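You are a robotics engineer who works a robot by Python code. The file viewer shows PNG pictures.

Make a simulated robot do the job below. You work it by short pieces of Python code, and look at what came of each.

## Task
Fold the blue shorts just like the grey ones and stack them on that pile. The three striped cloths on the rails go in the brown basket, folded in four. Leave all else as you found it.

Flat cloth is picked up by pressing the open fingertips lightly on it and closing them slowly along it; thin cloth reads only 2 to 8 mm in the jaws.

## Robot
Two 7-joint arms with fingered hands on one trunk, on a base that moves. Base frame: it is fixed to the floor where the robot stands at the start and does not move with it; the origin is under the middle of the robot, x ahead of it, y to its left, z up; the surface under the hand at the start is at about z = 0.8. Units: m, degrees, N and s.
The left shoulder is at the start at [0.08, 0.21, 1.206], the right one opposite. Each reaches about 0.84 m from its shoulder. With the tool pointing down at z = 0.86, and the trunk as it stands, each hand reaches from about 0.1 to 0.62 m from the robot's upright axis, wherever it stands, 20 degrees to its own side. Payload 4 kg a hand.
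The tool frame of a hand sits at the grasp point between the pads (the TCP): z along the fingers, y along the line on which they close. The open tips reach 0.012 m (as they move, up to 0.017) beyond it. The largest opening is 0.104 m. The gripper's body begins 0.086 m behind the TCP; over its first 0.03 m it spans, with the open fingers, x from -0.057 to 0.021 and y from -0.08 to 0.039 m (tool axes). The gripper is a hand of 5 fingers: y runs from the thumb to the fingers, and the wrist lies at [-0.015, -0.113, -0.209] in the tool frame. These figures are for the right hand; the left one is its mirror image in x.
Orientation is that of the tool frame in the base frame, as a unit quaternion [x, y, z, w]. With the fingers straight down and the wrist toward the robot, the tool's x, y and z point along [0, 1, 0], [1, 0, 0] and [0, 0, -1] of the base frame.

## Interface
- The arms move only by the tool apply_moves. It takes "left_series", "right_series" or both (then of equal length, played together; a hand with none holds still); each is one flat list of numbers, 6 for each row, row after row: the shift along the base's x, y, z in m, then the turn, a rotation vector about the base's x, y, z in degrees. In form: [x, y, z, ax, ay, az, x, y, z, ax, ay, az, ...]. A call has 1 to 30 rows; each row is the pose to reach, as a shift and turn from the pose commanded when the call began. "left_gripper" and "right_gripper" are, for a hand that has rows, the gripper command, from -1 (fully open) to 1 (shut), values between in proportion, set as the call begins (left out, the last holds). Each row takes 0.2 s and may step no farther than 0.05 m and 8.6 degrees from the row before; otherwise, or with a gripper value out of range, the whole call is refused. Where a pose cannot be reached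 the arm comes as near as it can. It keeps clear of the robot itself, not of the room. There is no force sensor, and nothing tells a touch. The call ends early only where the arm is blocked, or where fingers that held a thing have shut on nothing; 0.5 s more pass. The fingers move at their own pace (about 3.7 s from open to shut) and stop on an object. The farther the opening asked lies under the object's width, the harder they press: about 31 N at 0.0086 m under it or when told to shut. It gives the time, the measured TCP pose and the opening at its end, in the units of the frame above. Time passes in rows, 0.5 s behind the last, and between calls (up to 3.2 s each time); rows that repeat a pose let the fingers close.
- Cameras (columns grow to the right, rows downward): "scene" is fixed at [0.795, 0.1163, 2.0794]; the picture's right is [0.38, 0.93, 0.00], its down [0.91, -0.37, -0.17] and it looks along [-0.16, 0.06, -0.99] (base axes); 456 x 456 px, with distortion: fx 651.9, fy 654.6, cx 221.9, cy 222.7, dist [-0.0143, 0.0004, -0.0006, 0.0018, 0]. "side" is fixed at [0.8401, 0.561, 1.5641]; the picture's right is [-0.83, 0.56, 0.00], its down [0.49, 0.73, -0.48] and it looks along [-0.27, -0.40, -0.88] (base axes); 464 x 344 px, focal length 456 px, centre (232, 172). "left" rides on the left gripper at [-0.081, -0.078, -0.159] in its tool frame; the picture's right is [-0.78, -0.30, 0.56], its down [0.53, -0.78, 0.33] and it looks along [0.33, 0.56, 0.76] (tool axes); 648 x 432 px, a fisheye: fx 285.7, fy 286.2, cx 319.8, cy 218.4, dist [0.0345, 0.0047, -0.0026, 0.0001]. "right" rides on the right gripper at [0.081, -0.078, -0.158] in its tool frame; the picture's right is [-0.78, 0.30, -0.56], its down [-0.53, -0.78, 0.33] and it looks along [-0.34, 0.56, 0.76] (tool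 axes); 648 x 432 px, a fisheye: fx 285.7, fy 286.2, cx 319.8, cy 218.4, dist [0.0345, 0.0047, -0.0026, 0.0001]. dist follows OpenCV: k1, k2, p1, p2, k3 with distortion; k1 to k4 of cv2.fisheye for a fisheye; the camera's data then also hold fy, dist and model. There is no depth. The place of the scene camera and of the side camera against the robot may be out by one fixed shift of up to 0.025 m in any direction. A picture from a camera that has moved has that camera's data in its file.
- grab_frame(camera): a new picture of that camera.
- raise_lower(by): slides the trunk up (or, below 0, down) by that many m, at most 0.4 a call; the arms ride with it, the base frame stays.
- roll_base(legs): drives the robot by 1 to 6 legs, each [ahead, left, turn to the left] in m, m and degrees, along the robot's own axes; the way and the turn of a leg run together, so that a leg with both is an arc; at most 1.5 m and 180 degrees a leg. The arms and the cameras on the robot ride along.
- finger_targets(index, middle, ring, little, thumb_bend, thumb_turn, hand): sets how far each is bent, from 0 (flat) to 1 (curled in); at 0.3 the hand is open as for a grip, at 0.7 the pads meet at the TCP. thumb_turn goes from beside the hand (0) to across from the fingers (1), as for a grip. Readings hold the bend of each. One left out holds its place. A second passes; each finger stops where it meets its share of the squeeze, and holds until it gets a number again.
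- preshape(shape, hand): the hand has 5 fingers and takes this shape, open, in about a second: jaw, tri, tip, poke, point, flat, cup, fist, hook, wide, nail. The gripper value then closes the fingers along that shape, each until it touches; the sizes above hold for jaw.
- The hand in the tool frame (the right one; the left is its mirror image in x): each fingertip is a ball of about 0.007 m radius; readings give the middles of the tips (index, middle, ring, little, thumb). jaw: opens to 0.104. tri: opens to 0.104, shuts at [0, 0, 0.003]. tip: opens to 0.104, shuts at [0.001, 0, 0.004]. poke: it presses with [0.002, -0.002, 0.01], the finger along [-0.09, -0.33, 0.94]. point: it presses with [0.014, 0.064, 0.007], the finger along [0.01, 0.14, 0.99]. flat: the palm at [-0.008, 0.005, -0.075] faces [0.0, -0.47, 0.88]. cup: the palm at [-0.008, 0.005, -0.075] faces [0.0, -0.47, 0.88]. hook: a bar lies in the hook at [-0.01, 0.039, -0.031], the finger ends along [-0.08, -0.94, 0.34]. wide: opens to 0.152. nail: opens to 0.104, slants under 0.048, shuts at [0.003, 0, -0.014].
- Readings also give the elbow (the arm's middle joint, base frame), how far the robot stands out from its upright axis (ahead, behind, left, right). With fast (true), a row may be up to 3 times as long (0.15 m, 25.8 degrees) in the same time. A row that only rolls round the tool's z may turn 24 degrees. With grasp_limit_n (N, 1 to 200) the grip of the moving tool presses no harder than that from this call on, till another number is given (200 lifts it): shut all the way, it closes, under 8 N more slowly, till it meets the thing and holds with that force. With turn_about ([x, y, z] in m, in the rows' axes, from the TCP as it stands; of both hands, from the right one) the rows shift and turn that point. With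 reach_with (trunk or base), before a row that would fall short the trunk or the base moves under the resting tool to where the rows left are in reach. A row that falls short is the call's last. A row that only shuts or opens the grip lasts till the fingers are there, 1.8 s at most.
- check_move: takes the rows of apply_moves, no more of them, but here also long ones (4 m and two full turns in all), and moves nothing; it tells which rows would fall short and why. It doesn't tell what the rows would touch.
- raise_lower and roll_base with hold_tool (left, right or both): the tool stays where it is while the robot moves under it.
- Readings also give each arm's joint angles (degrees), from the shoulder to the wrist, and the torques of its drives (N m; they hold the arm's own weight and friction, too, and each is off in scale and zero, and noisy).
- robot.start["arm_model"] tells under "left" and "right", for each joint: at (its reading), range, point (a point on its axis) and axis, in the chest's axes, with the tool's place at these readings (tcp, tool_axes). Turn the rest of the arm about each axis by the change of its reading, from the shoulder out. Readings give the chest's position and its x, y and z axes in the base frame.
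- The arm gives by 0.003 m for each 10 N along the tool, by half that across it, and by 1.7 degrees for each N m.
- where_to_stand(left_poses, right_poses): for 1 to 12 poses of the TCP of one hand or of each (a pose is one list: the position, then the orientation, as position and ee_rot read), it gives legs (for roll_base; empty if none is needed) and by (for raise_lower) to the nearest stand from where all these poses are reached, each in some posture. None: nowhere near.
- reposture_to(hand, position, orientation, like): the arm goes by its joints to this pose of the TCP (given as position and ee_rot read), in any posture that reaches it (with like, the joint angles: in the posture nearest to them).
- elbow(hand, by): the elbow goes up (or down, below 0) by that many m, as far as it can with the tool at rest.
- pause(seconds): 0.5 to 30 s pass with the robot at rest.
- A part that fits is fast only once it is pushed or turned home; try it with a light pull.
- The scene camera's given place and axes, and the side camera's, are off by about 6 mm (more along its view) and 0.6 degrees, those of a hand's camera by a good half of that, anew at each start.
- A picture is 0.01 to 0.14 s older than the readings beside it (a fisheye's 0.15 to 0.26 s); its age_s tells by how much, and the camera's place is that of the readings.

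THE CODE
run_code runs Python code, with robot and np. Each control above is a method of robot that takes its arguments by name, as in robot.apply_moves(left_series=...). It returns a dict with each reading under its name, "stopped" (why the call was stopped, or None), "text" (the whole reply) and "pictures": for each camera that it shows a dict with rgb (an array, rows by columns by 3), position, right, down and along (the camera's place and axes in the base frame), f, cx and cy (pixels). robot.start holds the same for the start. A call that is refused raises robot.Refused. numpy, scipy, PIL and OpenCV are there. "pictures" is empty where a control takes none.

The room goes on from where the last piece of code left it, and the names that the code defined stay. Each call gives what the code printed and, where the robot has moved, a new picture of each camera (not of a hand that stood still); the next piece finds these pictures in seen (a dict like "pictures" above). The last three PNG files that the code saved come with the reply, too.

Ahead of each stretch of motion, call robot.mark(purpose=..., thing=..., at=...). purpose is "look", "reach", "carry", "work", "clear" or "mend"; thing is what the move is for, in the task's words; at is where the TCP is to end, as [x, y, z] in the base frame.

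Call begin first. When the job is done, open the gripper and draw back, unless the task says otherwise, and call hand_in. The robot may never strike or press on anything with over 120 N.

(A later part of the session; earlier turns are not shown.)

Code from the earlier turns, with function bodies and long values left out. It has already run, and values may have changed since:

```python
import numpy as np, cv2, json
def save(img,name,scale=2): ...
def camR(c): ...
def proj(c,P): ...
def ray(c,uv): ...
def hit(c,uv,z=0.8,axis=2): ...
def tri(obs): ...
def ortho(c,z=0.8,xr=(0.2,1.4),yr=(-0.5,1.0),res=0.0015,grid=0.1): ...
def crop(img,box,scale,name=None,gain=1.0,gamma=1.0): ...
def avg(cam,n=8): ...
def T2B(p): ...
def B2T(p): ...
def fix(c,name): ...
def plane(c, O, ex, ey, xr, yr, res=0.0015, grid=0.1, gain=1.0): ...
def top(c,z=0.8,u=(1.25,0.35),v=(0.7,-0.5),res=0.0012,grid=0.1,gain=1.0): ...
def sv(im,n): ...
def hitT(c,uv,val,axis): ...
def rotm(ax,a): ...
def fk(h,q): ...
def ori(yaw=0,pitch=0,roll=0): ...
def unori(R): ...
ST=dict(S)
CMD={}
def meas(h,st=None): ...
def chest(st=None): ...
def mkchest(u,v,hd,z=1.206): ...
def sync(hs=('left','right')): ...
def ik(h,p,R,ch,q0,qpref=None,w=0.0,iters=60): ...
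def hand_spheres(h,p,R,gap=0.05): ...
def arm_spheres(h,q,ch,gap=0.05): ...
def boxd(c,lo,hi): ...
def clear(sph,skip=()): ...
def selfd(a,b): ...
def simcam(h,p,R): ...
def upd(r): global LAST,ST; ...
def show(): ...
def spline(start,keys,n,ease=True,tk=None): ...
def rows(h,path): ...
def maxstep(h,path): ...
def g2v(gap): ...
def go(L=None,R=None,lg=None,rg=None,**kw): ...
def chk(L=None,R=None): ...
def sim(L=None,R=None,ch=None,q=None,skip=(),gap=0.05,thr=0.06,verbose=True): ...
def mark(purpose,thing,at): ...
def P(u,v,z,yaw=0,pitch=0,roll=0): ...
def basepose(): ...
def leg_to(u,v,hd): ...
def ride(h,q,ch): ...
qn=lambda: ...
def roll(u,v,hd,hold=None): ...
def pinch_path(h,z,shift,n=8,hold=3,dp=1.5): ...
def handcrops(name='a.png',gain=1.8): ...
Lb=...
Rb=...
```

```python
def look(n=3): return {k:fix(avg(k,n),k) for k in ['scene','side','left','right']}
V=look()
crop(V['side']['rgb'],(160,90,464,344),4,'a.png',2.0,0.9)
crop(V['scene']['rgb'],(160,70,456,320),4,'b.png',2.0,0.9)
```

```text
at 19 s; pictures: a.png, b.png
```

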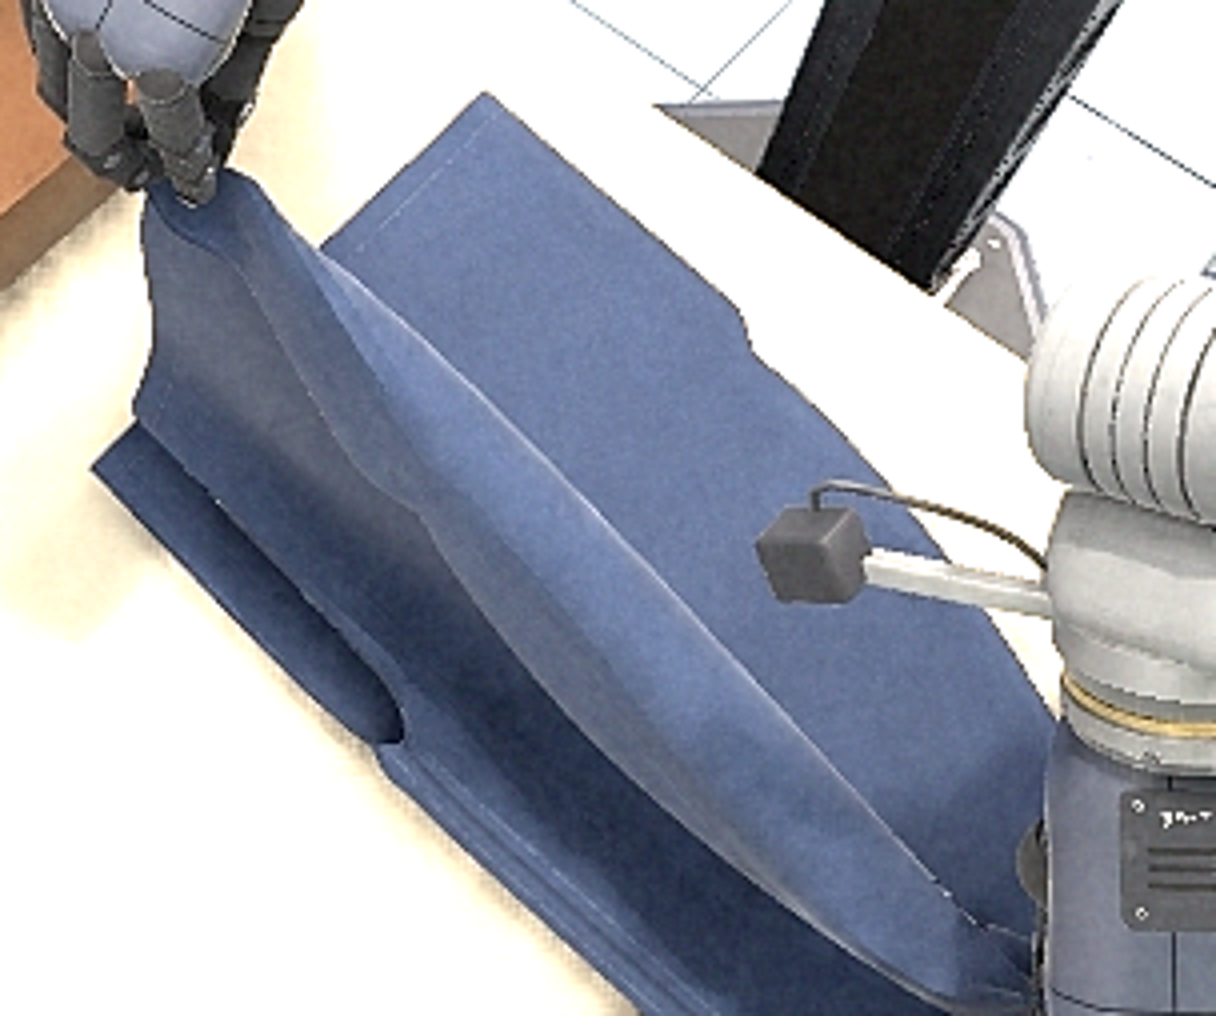

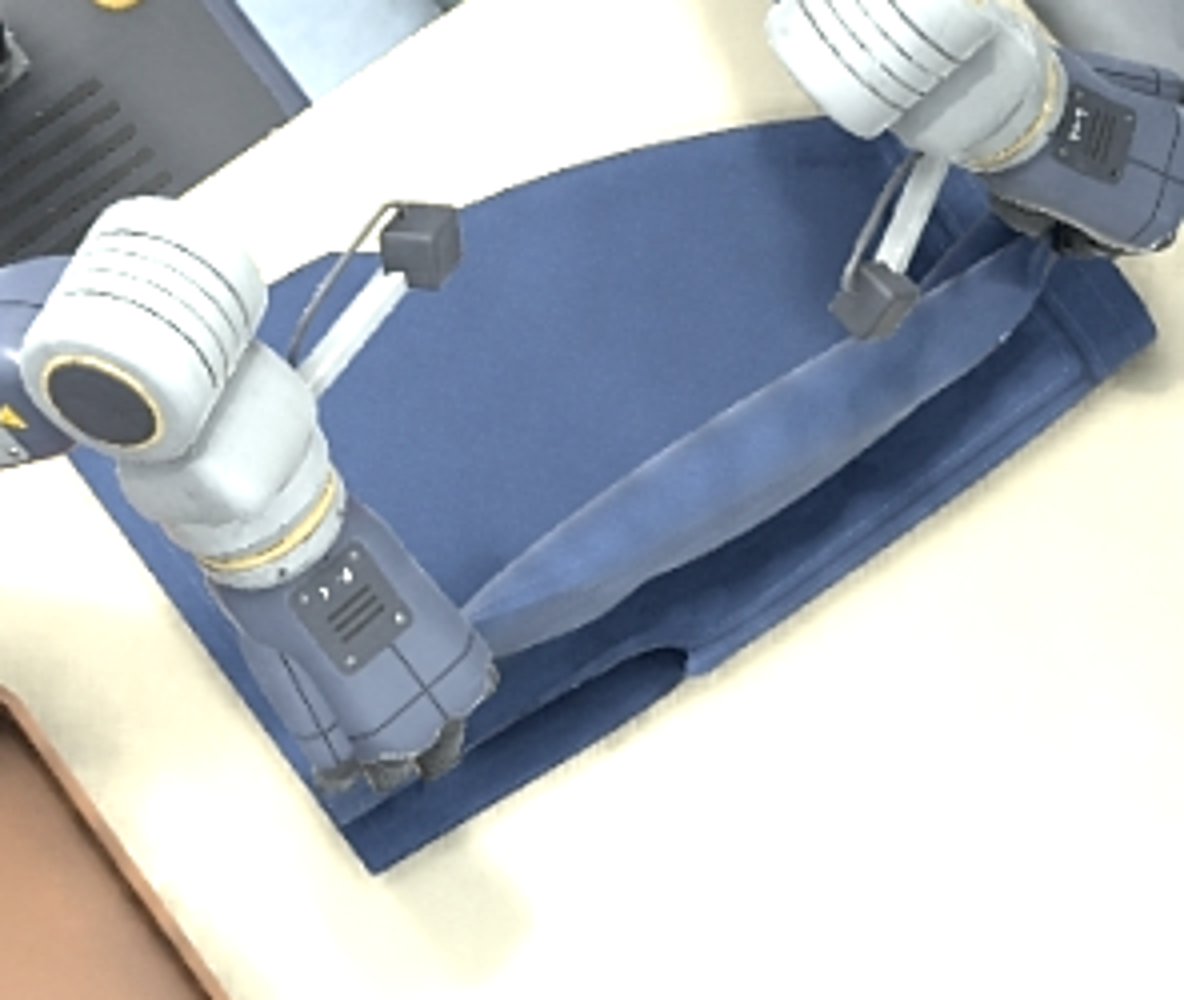

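```python
s_,d_,r_,l_=V['scene'],V['side'],V['right'],V['left']
for nm,o in {'inner':[(d_,(160+133/4,90+413/4)),(r_,(245,323))],'crotchfold':[(d_,(160+378/4,90+750/4)),(s_,(160+692/4,70+672/4))],
 'crotchtop':[(d_,(160+403/4,90+738/4)),(s_,(160+686/4,70+652/4))],
 'waistfold':[(s_,(160+1157/4,70+335/4)),(l_,(368,223))],'notch':[(d_,(160+418/4,90+513/4)),(s_,(160+650/4,70+578/4))]}.items():
    p,e=tri(o); print(nm,B2T(p).round(3),e)
sv(top(s_,z=0.81,u=(0.95,0.4),v=(0.62,-0.05),res=0.0007,grid=0.05,gain=1.7),'a.png')
```

```text
inner [0.73  0.045 0.796] [0.0005, 0.0005]
crotchfold [0.778 0.237 0.814] [0.001, 0.001]
crotchtop [0.768 0.241 0.814] [0.0018, 0.0018]
waistfold [0.779 0.53  0.818] [0.0035, 0.0035]
notch [0.738 0.214 0.961] [0.0001, 0.0001]
at 19 s; pictures: a.png
```

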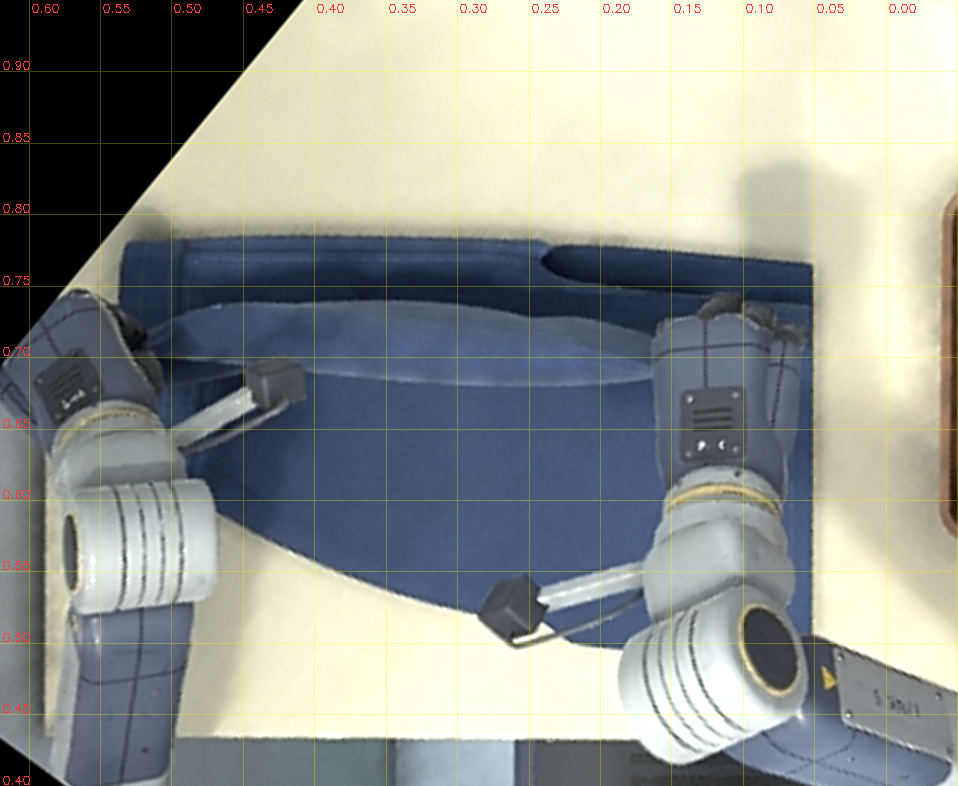

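```python
Lc=spline(CMD['left'],[P(0.765,0.482,0.94,38,6,10),P(0.812,0.482,0.945,38,6,10),P(0.765,0.482,0.925,38,10,8),P(0.715,0.482,0.88,38,17,5),P(0.678,0.482,0.848,38,23,2),P(0.662,0.482,0.833,38,25,0)],24,tk=np.array([0.9,2,3.2,4.4,5.6,6.6]))
Rc=spline(CMD['right'],[P(0.765,0.086,1.048,5,6),P(0.805,0.086,1.05,5,6),P(0.745,0.086,1.013,5,10),P(0.66,0.086,0.938,5,17),P(0.59,0.086,0.868,5,23),P(0.556,0.086,0.835,5,25)],24,tk=np.array([0.9,2,3.2,4.4,5.6,6.6]))
print(maxstep('left',Lc),maxstep('right',Rc)); sim(Lc,Rc,gap=0); chk(Lc,Rc)
```

```text
(np.float64(0.0255), np.float64(2.8)) (np.float64(0.0434), np.float64(2.6))
ikerr {'left': 0, 'right': 0} self (0.117, 'fore', 'cam', 23)
  near {('left', 'wallL'): (0.043, 'elbow', 3), ('left', 'clothL'): (0.015, 'upper', 6)}
   left [ 64. -11. -54. 105. -43. -44.  39.] elbow [0.215 0.313 0.913]
   right [ 22. -39. -37. 118. -32. -24.  11.] elbow [0.069 0.012 0.981]
check: every row is in reach
at 19 s; pictures: scene, side
```

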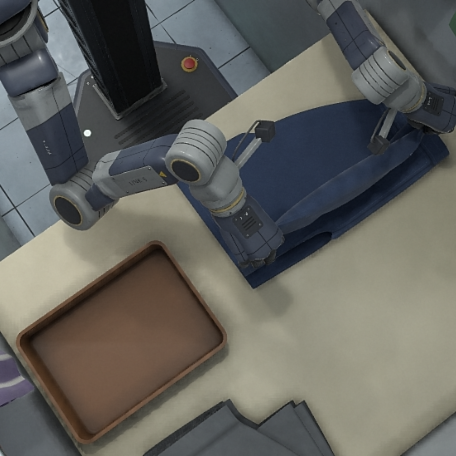

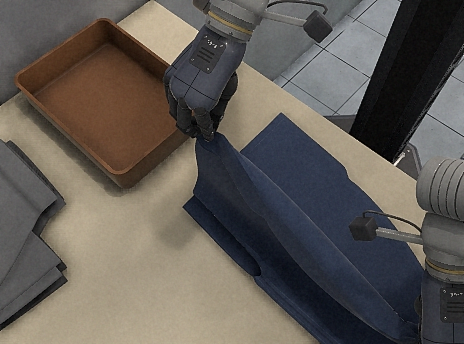

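```python
Lc=spline(CMD['left'],[P(0.765,0.482,0.94,38,6,10),P(0.815,0.482,0.945,38,6,10)],6)
Rc=spline(CMD['right'],[P(0.765,0.086,1.048,5,6),P(0.808,0.086,1.05,5,6)],6)
mark('mend','blue shorts',Rc[-1][0])
go(Lc,Rc); V=look()
crop(V['side']['rgb'],(130,90,464,344),3.5,'a.png',2.0,0.9)
sv(top(V['scene'],z=0.81,u=(0.95,0.4),v=(0.62,-0.05),res=0.0007,grid=0.05,gain=1.7),'b.png')
```

```text
at 22 s; pictures: scene, right, left, side, a.png, b.png
```

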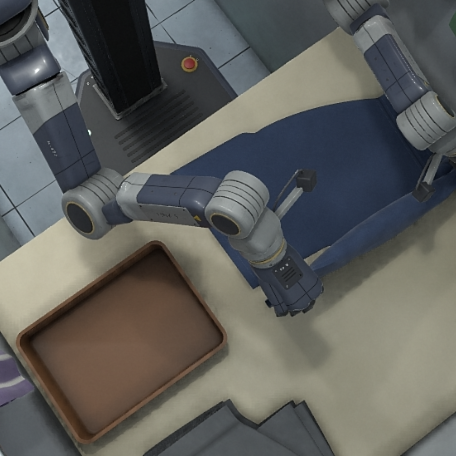

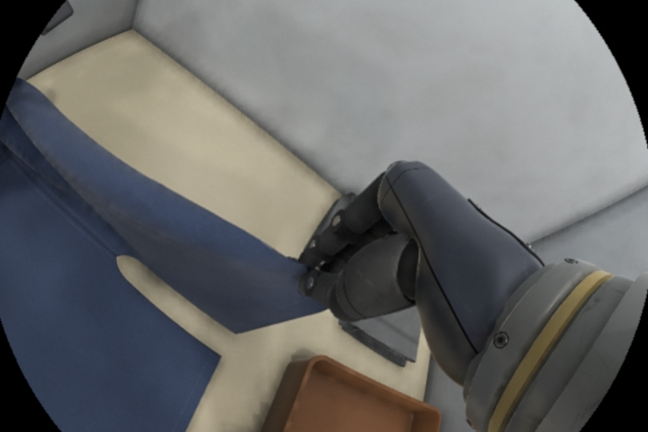

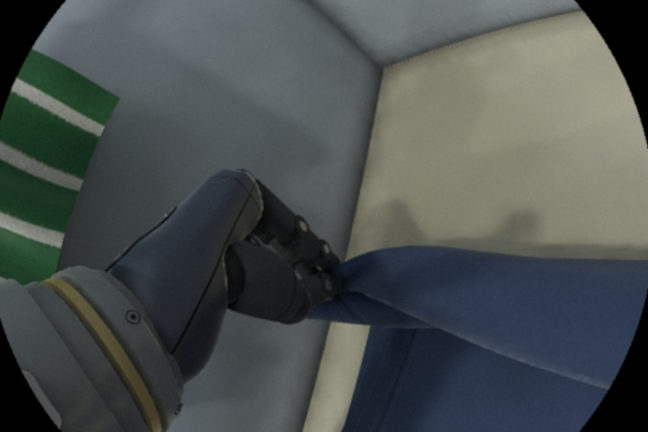

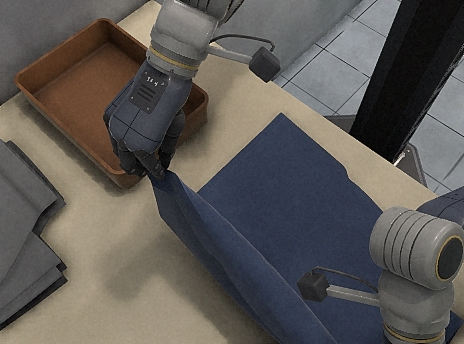

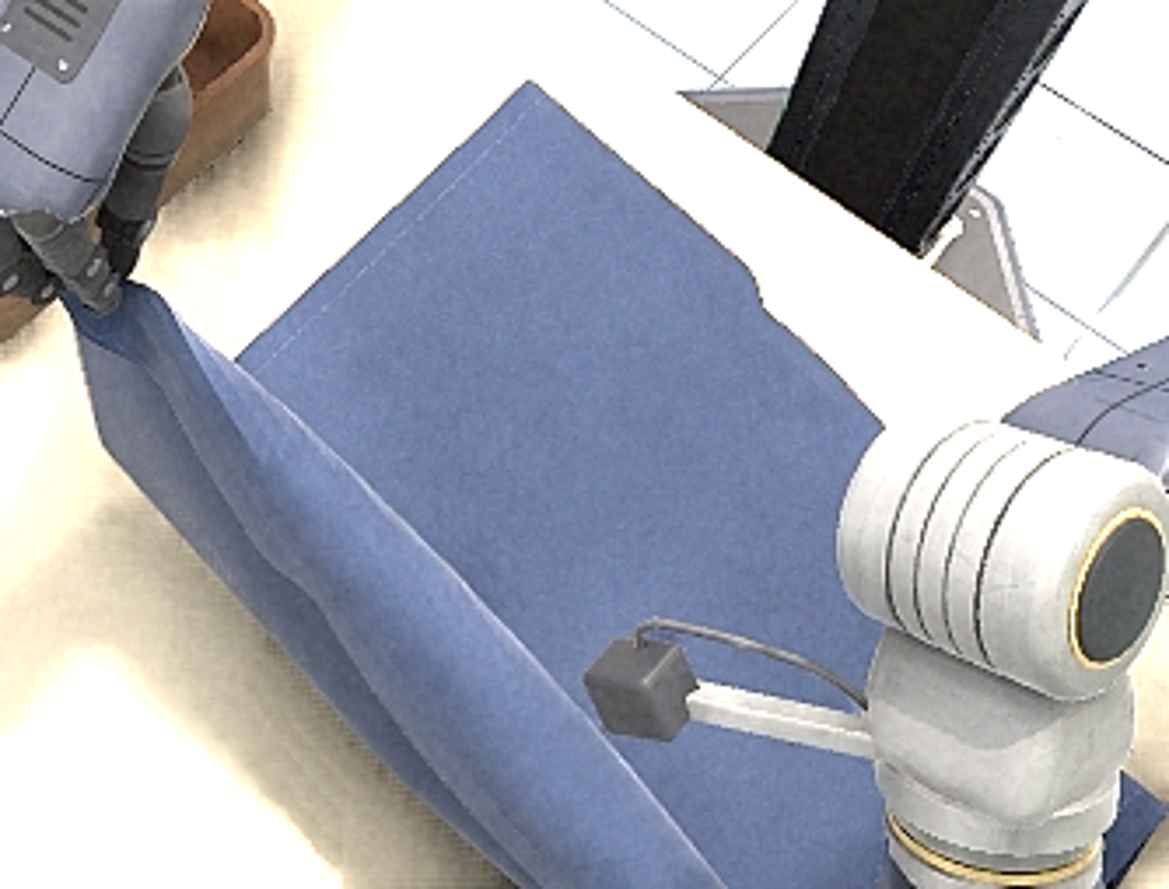

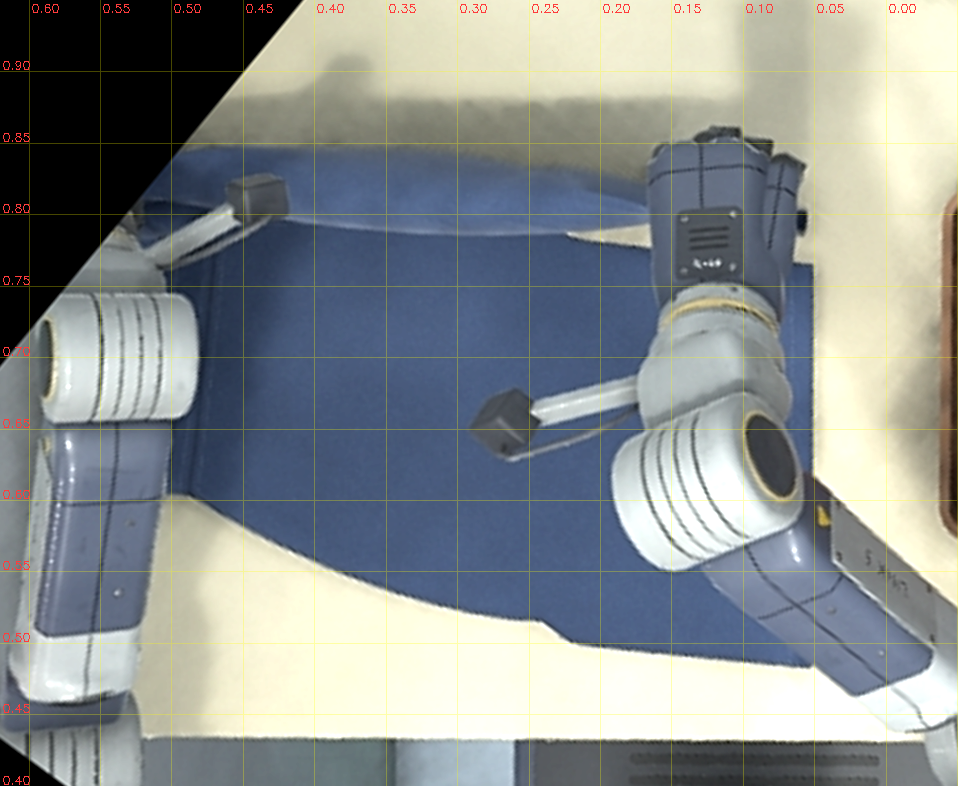

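```python
p,e=tri([(V['side'],(130+103/3.5,90+443/3.5)),(V['right'],(237,332))]); print(B2T(p).round(3),e)
tk=np.array([1,2.3,3.5,4.5])
Lc=spline(CMD['left'],[P(0.778,0.482,0.922,38,10,8),P(0.725,0.482,0.878,38,17,5),P(0.68,0.482,0.846,38,23,2),P(0.660,0.482,0.835,38,25,0)],16,tk=tk)
Rc=spline(CMD['right'],[P(0.76,0.086,1.016,5,10),P(0.67,0.086,0.94,5,17),P(0.595,0.086,0.87,5,23),P(0.556,0.086,0.838,5,25)],16,tk=tk)
print(maxstep('left',Lc),maxstep('right',Rc))
mark('work','blue shorts',Rc[-1][0])
go(Lc,Rc); show(); V=look()
crop(V['side']['rgb'],(130,70,464,344),3.5,'a.png',2.0,0.9)
sv(top(V['scene'],z=0.81,u=(0.95,0.4),v=(0.62,-0.05),res=0.0007,grid=0.05,gain=1.7),'b.png')
```

```text
[0.807 0.045 0.81 ] [0.0051, 0.0051]
(np.float64(0.0237), np.float64(2.6)) (np.float64(0.0423), np.float64(2.4))
left p [0.6592 0.4816 0.8356] ypr [38.1 24.8  0. ] err [-0.0008 -0.0004  0.0006] gap 0.0 elbow [0.213 0.312 0.914] q [62.9, -11.1, -53.0, 105.6, -42.8, -44.9, 38.6]
right p [0.5553 0.086  0.8385] ypr [ 5.  25.   0.2] err [-0.0007  0.      0.0005] gap 0.0 elbow [0.069 0.004 0.979] q [19.9, -37.9, -35.7, 118.8, -33.1, -25.3, 13.8]
chest [0.179 0.158 1.206] hd -0.0 t 25.4 out [0.5, 0.27, 0.37, 0.29]
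at 25 s; pictures: scene, right, left, side, a.png, b.png
```

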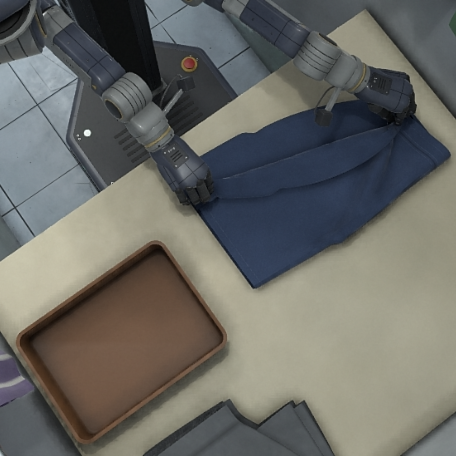

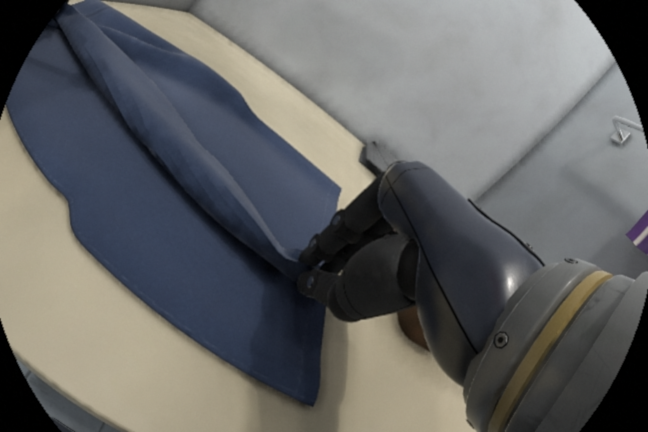

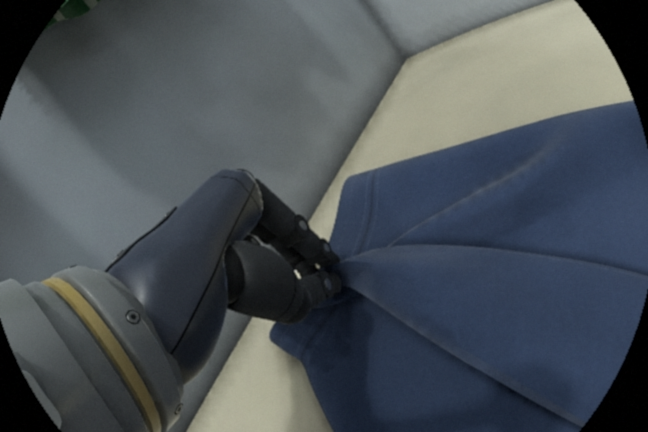

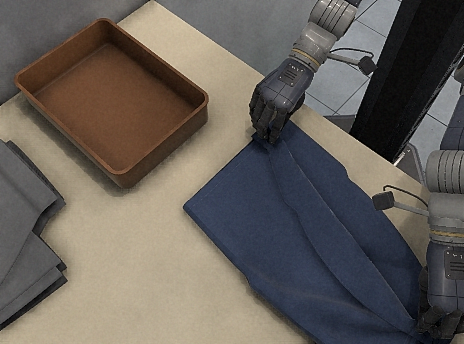

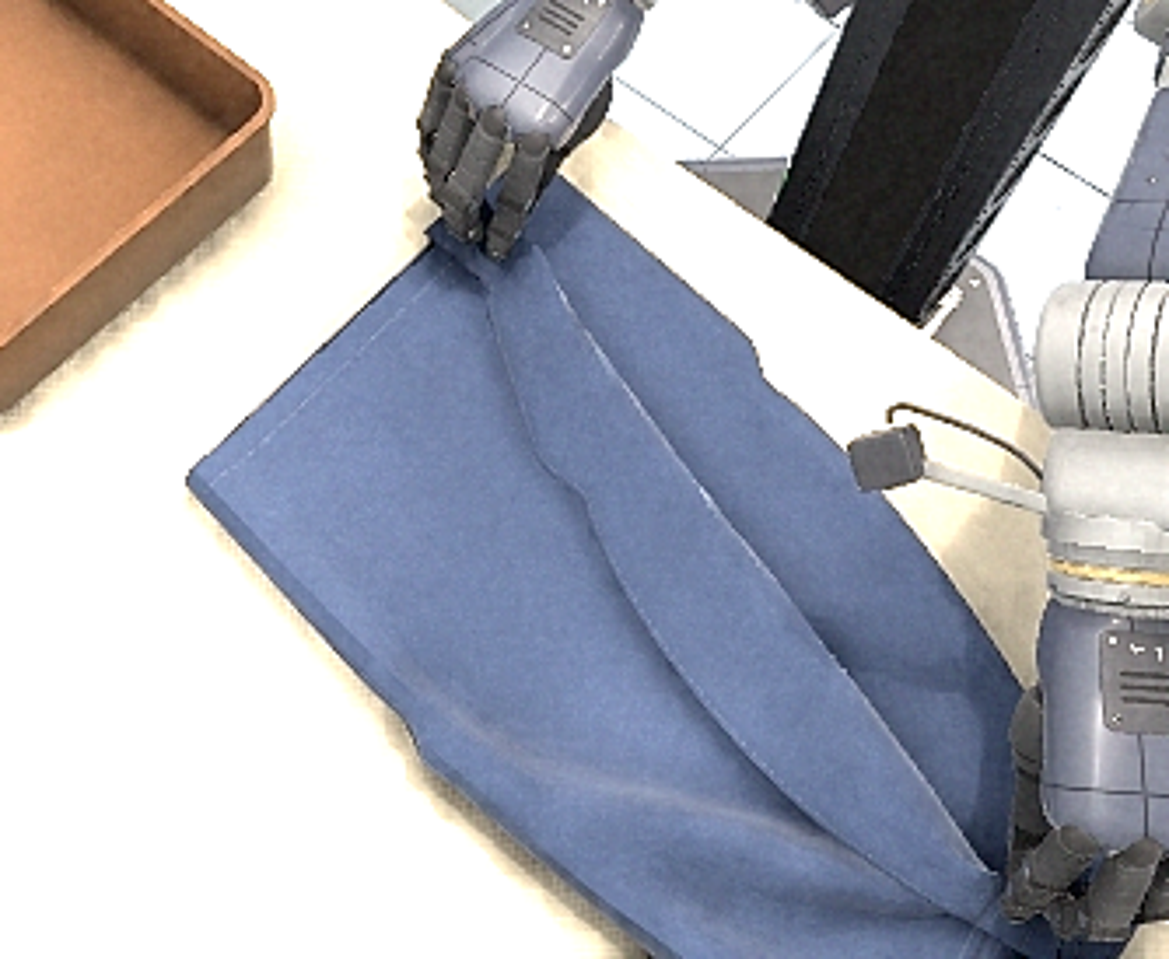

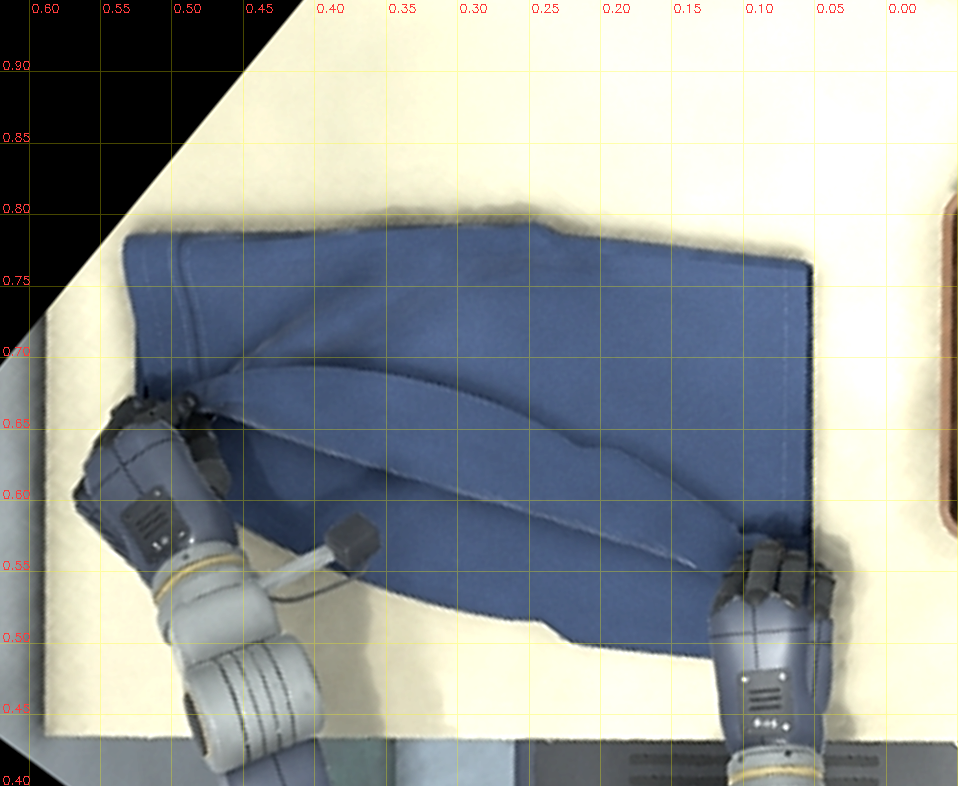

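```python
Ld=spline(CMD['left'],[P(0.645,0.475,0.836,38,24),P(0.605,0.462,0.838,36,18)],11,tk=np.array([0.45,1]))
Rd=spline(CMD['right'],[P(0.538,0.086,0.837,5,24),P(0.495,0.086,0.838,5,16)],11,tk=np.array([0.45,1]))
sim(Ld,Rd); chk(Ld,Rd)
mark('clear','blue shorts',Rd[-1][0])
go(Ld,Rd,lg=0.045,rg=0.045); show(); V=look()
crop(V['side']['rgb'],(130,70,464,344),3.5,'a.png',2.0,0.9)
sv(top(V['scene'],z=0.81,u=(0.95,0.4),v=(0.62,-0.05),res=0.0007,grid=0.05,gain=1.7),'b.png')
```

```text
ikerr {'left': 0, 'right': 0} self (0.094, 'fore', 'cam', 10)
  near {('left', 'wallL'): (0.056, 'fing', 0)}
   left [ 59. -21. -44. 116. -33. -48.  22.] elbow [0.183 0.27  0.931]
   right [ 18. -47. -37. 126. -35. -33.  12.] elbow [0.034 0.006 1.012]
check: every row is in reach
left p [0.6052 0.462  0.8384] ypr [35.9 18.2 -0.1] err [ 0.0002 -0.      0.0004] gap 0.046 elbow [0.181 0.271 0.932] q [57.8, -21.4, -42.9, 116.2, -32.9, -47.2, 22.3]
right p [0.4948 0.0859 0.8379] ypr [ 5.  16.3  0.1] err [-0.0002 -0.0001 -0.0001] gap 0.0457 elbow [0.032 0.005 1.016] q [17.2, -47.7, -36.1, 126.0, -35.4, -32.2, 11.8]
chest [0.179 0.158 1.206] hd -0.0 t 28.8 out [0.47, 0.27, 0.37, 0.29]
at 29 s; pictures: scene, right, left, side, a.png, b.png
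```

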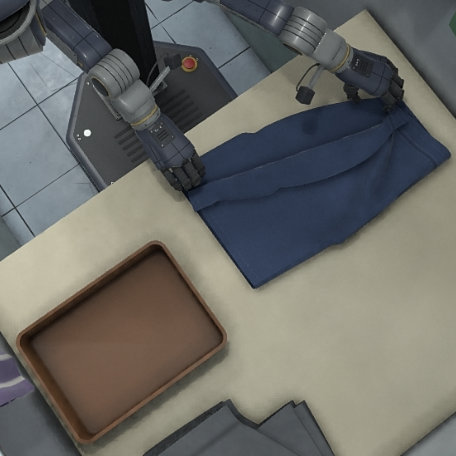

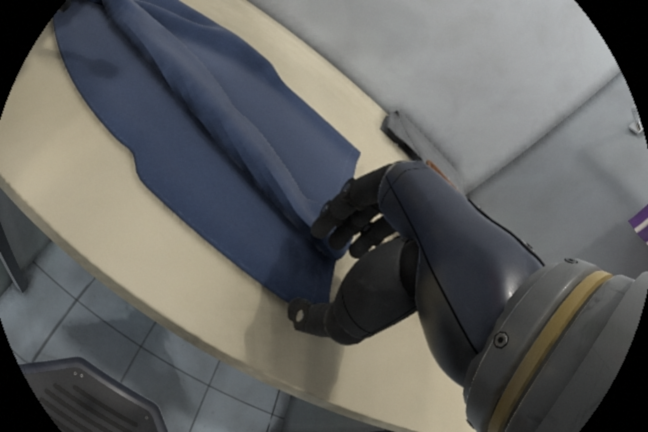

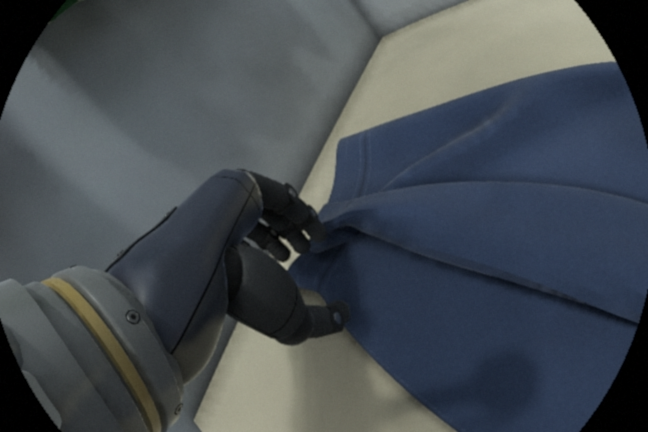

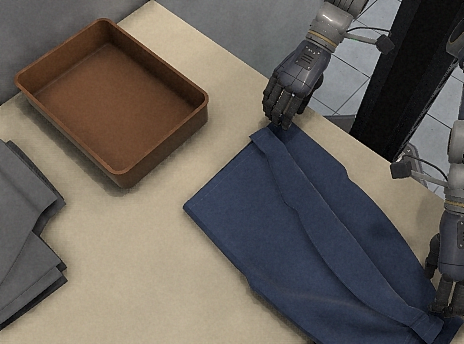

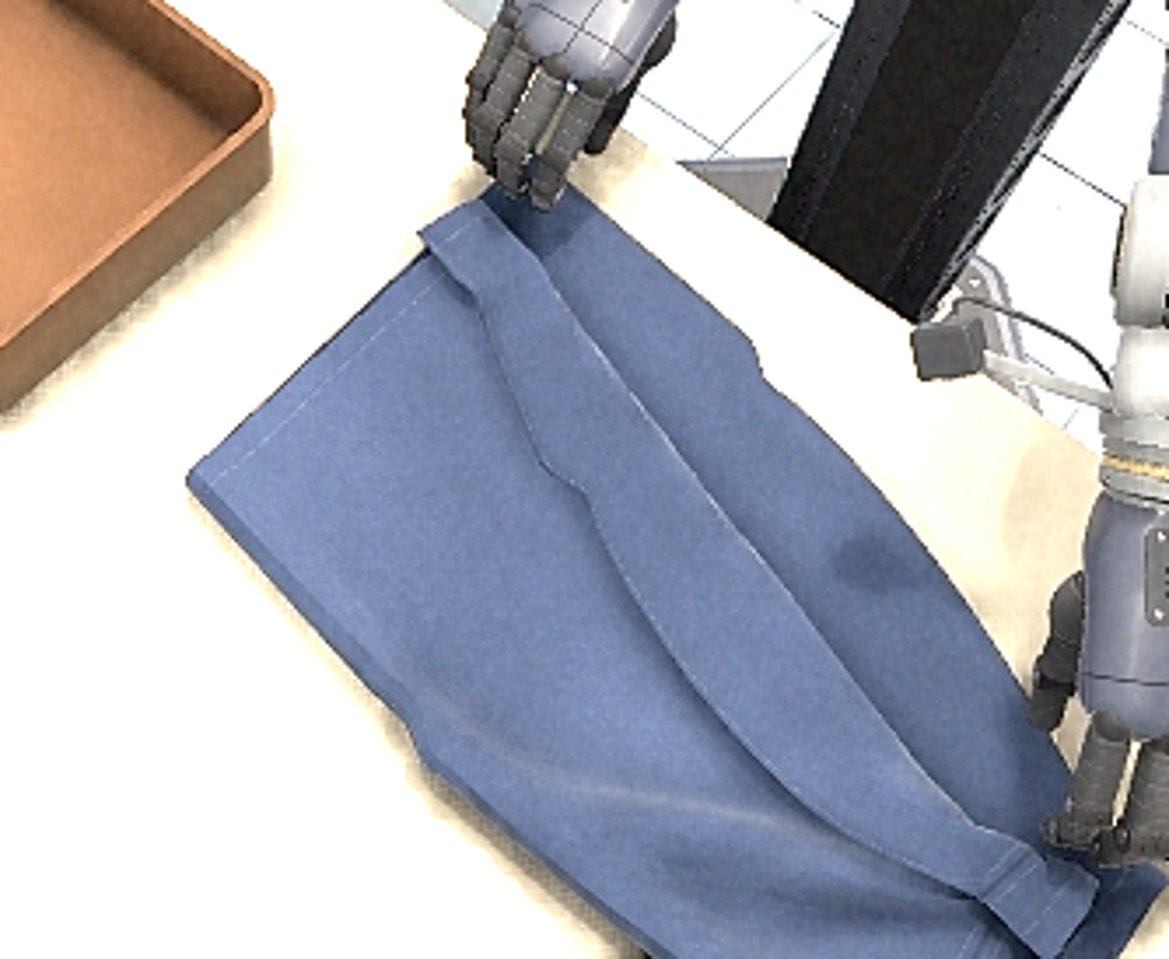

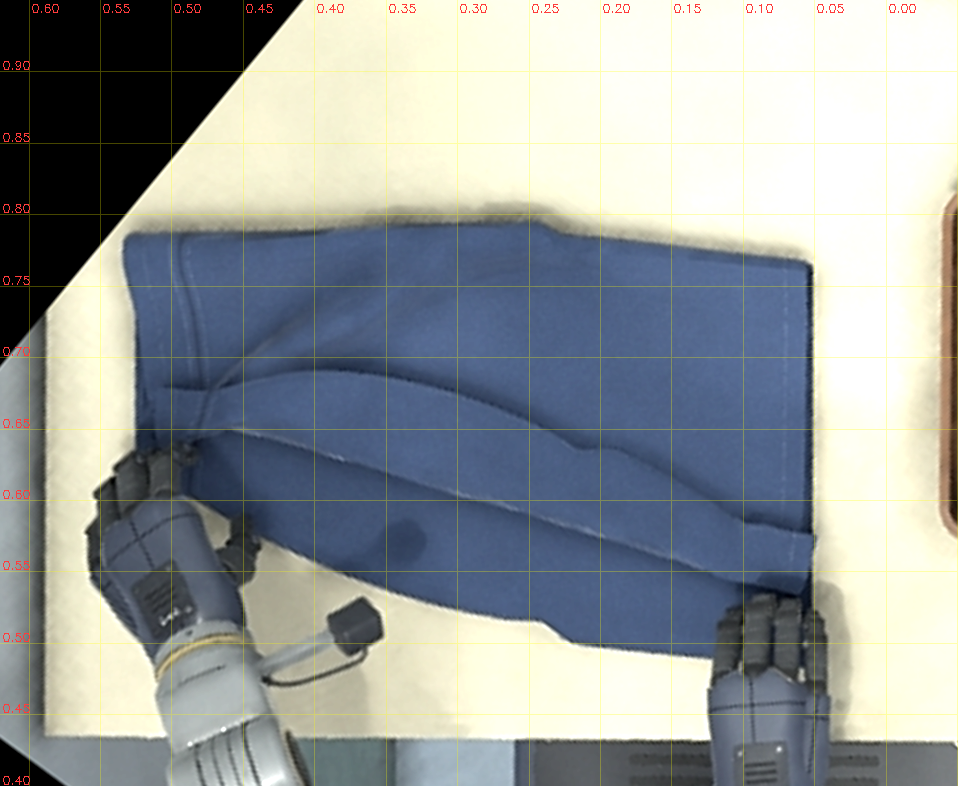

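```python
crop(V['scene']['rgb'],(170,80,456,300),4.5,'a.png',2.0,0.9)
crop(V['right']['rgb'],(40,0,400,330),3.5,'b.png',2.0,0.9)
crop(V['left']['rgb'],(270,40,648,400),3.2,'c.png',2.0,0.9)
```

```text
at 29 s; pictures: a.png, b.png, c.png
```

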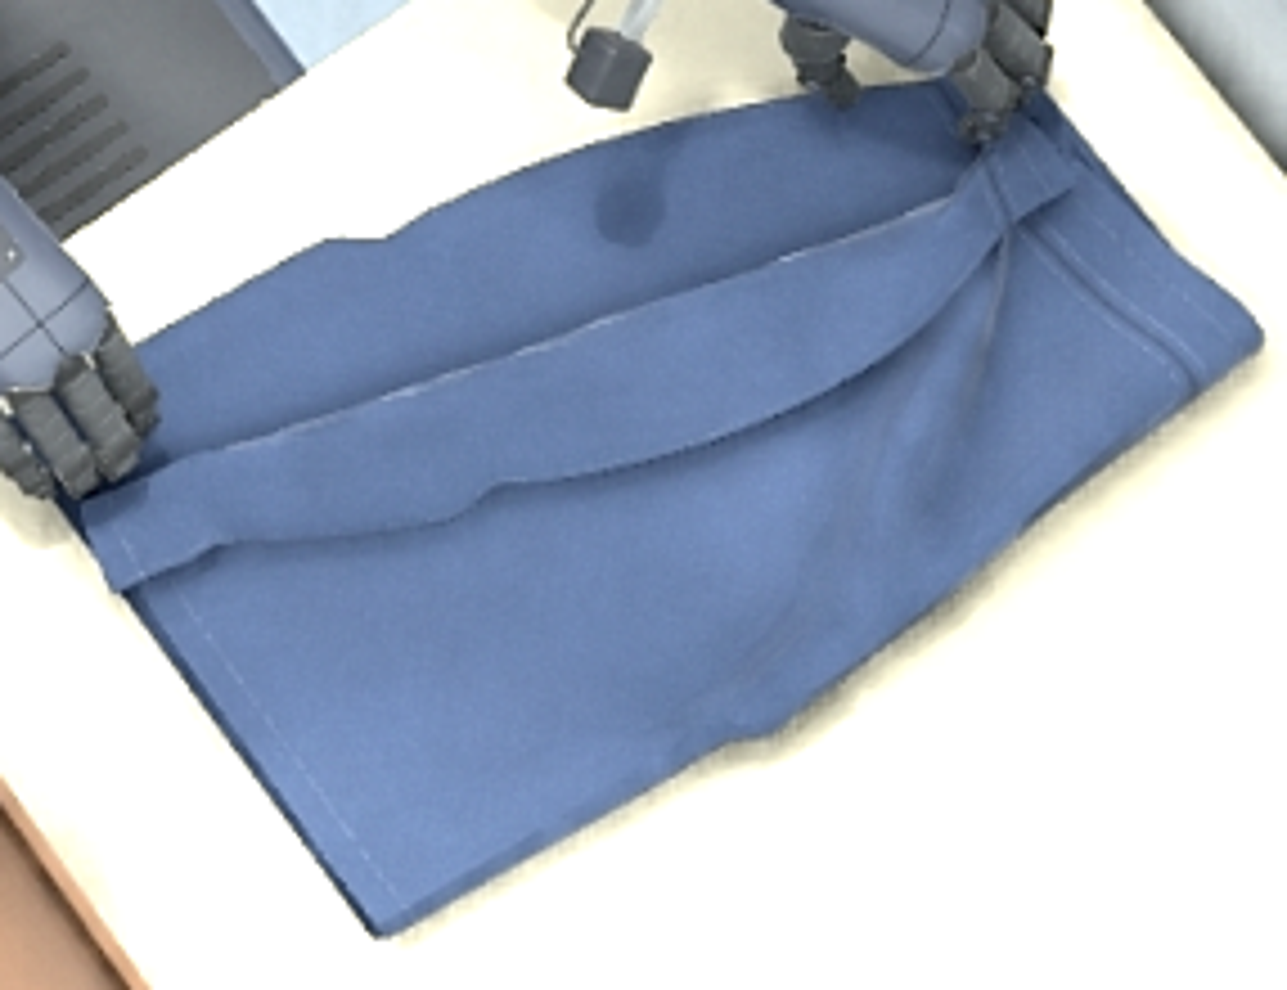

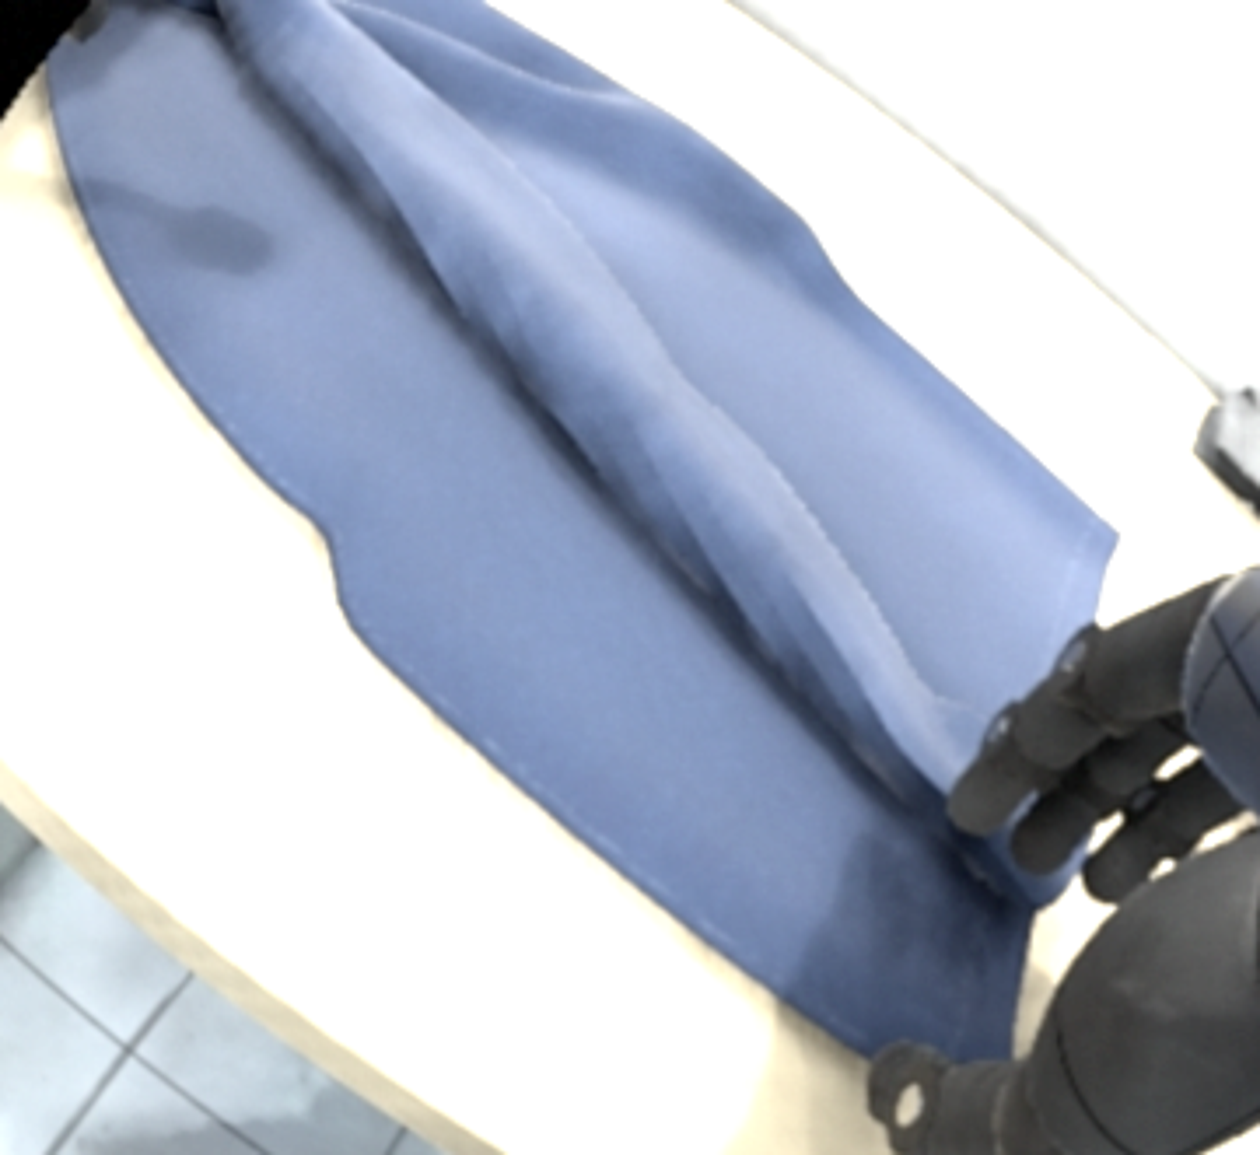

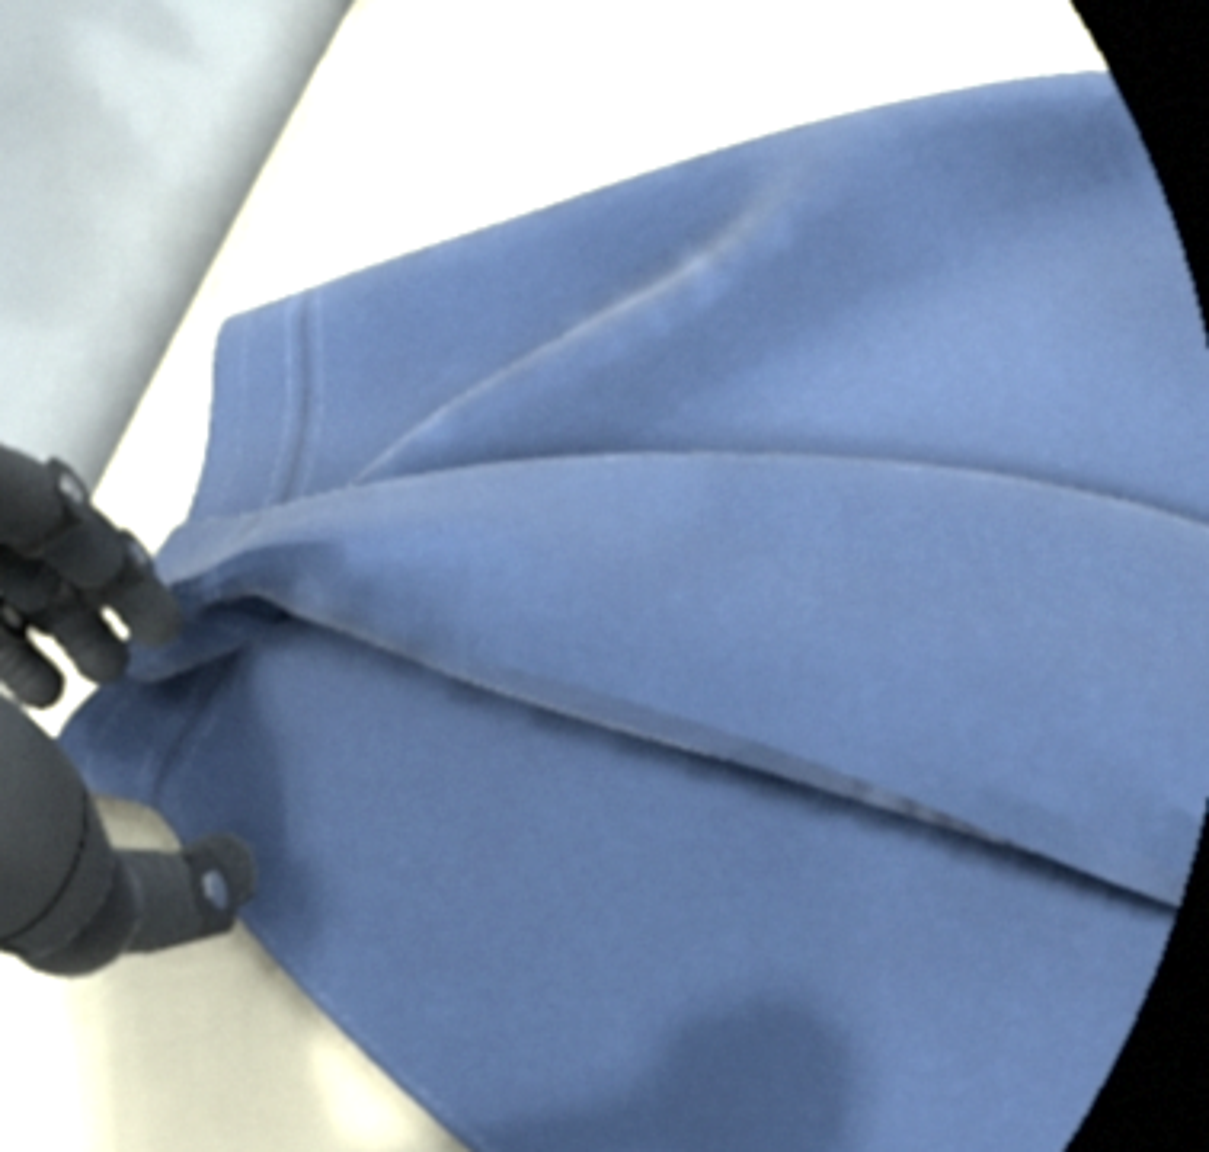

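```python
s_,d_,r_,l_=V['scene'],V['side'],V['right'],V['left']
fs=lambda x,y:(170+x/4.5-0.39,80+y/4.5-0.39); fd=lambda x,y:(130+x/3.5-0.36,70+y/3.5-0.36); fr=lambda x,y:(40+x/3.5-0.36,y/3.5-0.36); fl=lambda x,y:(270+x/3.2-0.34,40+y/3.2-0.34)
for nm,o in {'hemlip':[(s_,fs(120,592)),(d_,fd(417,233))],
 'kink':[(s_,fs(220,543)),(d_,fd(476,293)),(r_,fr(935,695))],
 'notch':[(s_,fs(497,483)),(d_,fd(581,487)),(r_,fr(688,385))],
 'waistlip':[(s_,fs(1076,187)),(d_,fd(1045,958)),(l_,fl(180,525))],
 'inner':[(s_,fs(380,937)),(d_,fd(188,480)),(r_,fr(1119,536))],
 'lownotch':[(s_,fs(385,238)),(d_,fd(765,378)),(r_,fr(327,532))]}.items():
    p,e=tri(o); print(nm,B2T(p).round(4),e)
```

```text
hemlip [0.5794 0.0506 0.8251] [0.0001, 0.0001]
kink [0.585  0.1008 0.8173] [0.0017, 0.004, 0.0048]
notch [0.6348 0.2136 0.816 ] [0.0015, 0.0028, 0.0024]
waistlip [0.6782 0.5036 0.8244] [0.004, 0.0016, 0.0029]
inner [0.7659 0.0563 0.8134] [0.0023, 0.0023, 0.0011]
lownotch [0.513  0.2431 0.8041] [0.0017, 0.0016, 0.0012]
at 29 s; pictures: none, as the robot has not moved
```

```python
def atfinger(h,u,v,zb,yaw,pitch,gap):
    R=ori(yaw,pitch); s=1 if h=='right' else -1
    t=R@np.array([-0.004*s,gap/2+0.007,0.0042]); return (np.array([u,v,zb+0.007])-t,R)
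g=0.07
Lk=[atfinger('left',0.675,0.43,0.865,15,0,g),atfinger('left',0.712,0.405,0.84,3,-10,g),atfinger('left',0.712,0.402,0.8095,0,-12,g)]
Rk=[atfinger('right',0.58,0.115,0.865,2,0,g),atfinger('right',0.638,0.15,0.84,-2,-10,g),atfinger('right',0.64,0.153,0.8095,-3,-12,g)]
La=spline(CMD['left'],Lk,11); Ra=spline(CMD['right'],Rk,11)
Lb=spline(Lk[-1],[atfinger('left',0.60,0.425,0.8095,0,-12,g),atfinger('left',0.555,0.435,0.812,0,-12,g),atfinger('left',0.535,0.438,0.835,0,-10,g)],13)
Rb=spline(Rk[-1],[atfinger('right',0.535,0.175,0.8095,-3,-12,g),atfinger('right',0.49,0.183,0.812,-3,-12,g),atfinger('right',0.475,0.185,0.835,-3,-10,g)],13)
print(maxstep('left',La+Lb),maxstep('right',Ra+Rb)); sim(La+Lb,Ra+Rb,gap=g); chk(La+Lb,Ra+Rb)
```

```text
(np.float64(0.0233), np.float64(7.0)) (np.float64(0.0328), np.float64(4.6))
ikerr {'left': 0, 'right': 0} self (0.04, 'cam', 'cam', 23)
  near {('left', 'clothL'): (0.003, 'wrist', 23), ('left', 'wallL'): (0.056, 'elbow', 8)}
   left [ 77. -14. -44. 129.   6. -97. -34.] elbow [0.224 0.287 0.918]
   right [ 42. -32. -91. 116. -51. -90.  34.] elbow [0.126 0.039 0.951]
check: every row is in reach
at 29 s; pictures: scene, side
```

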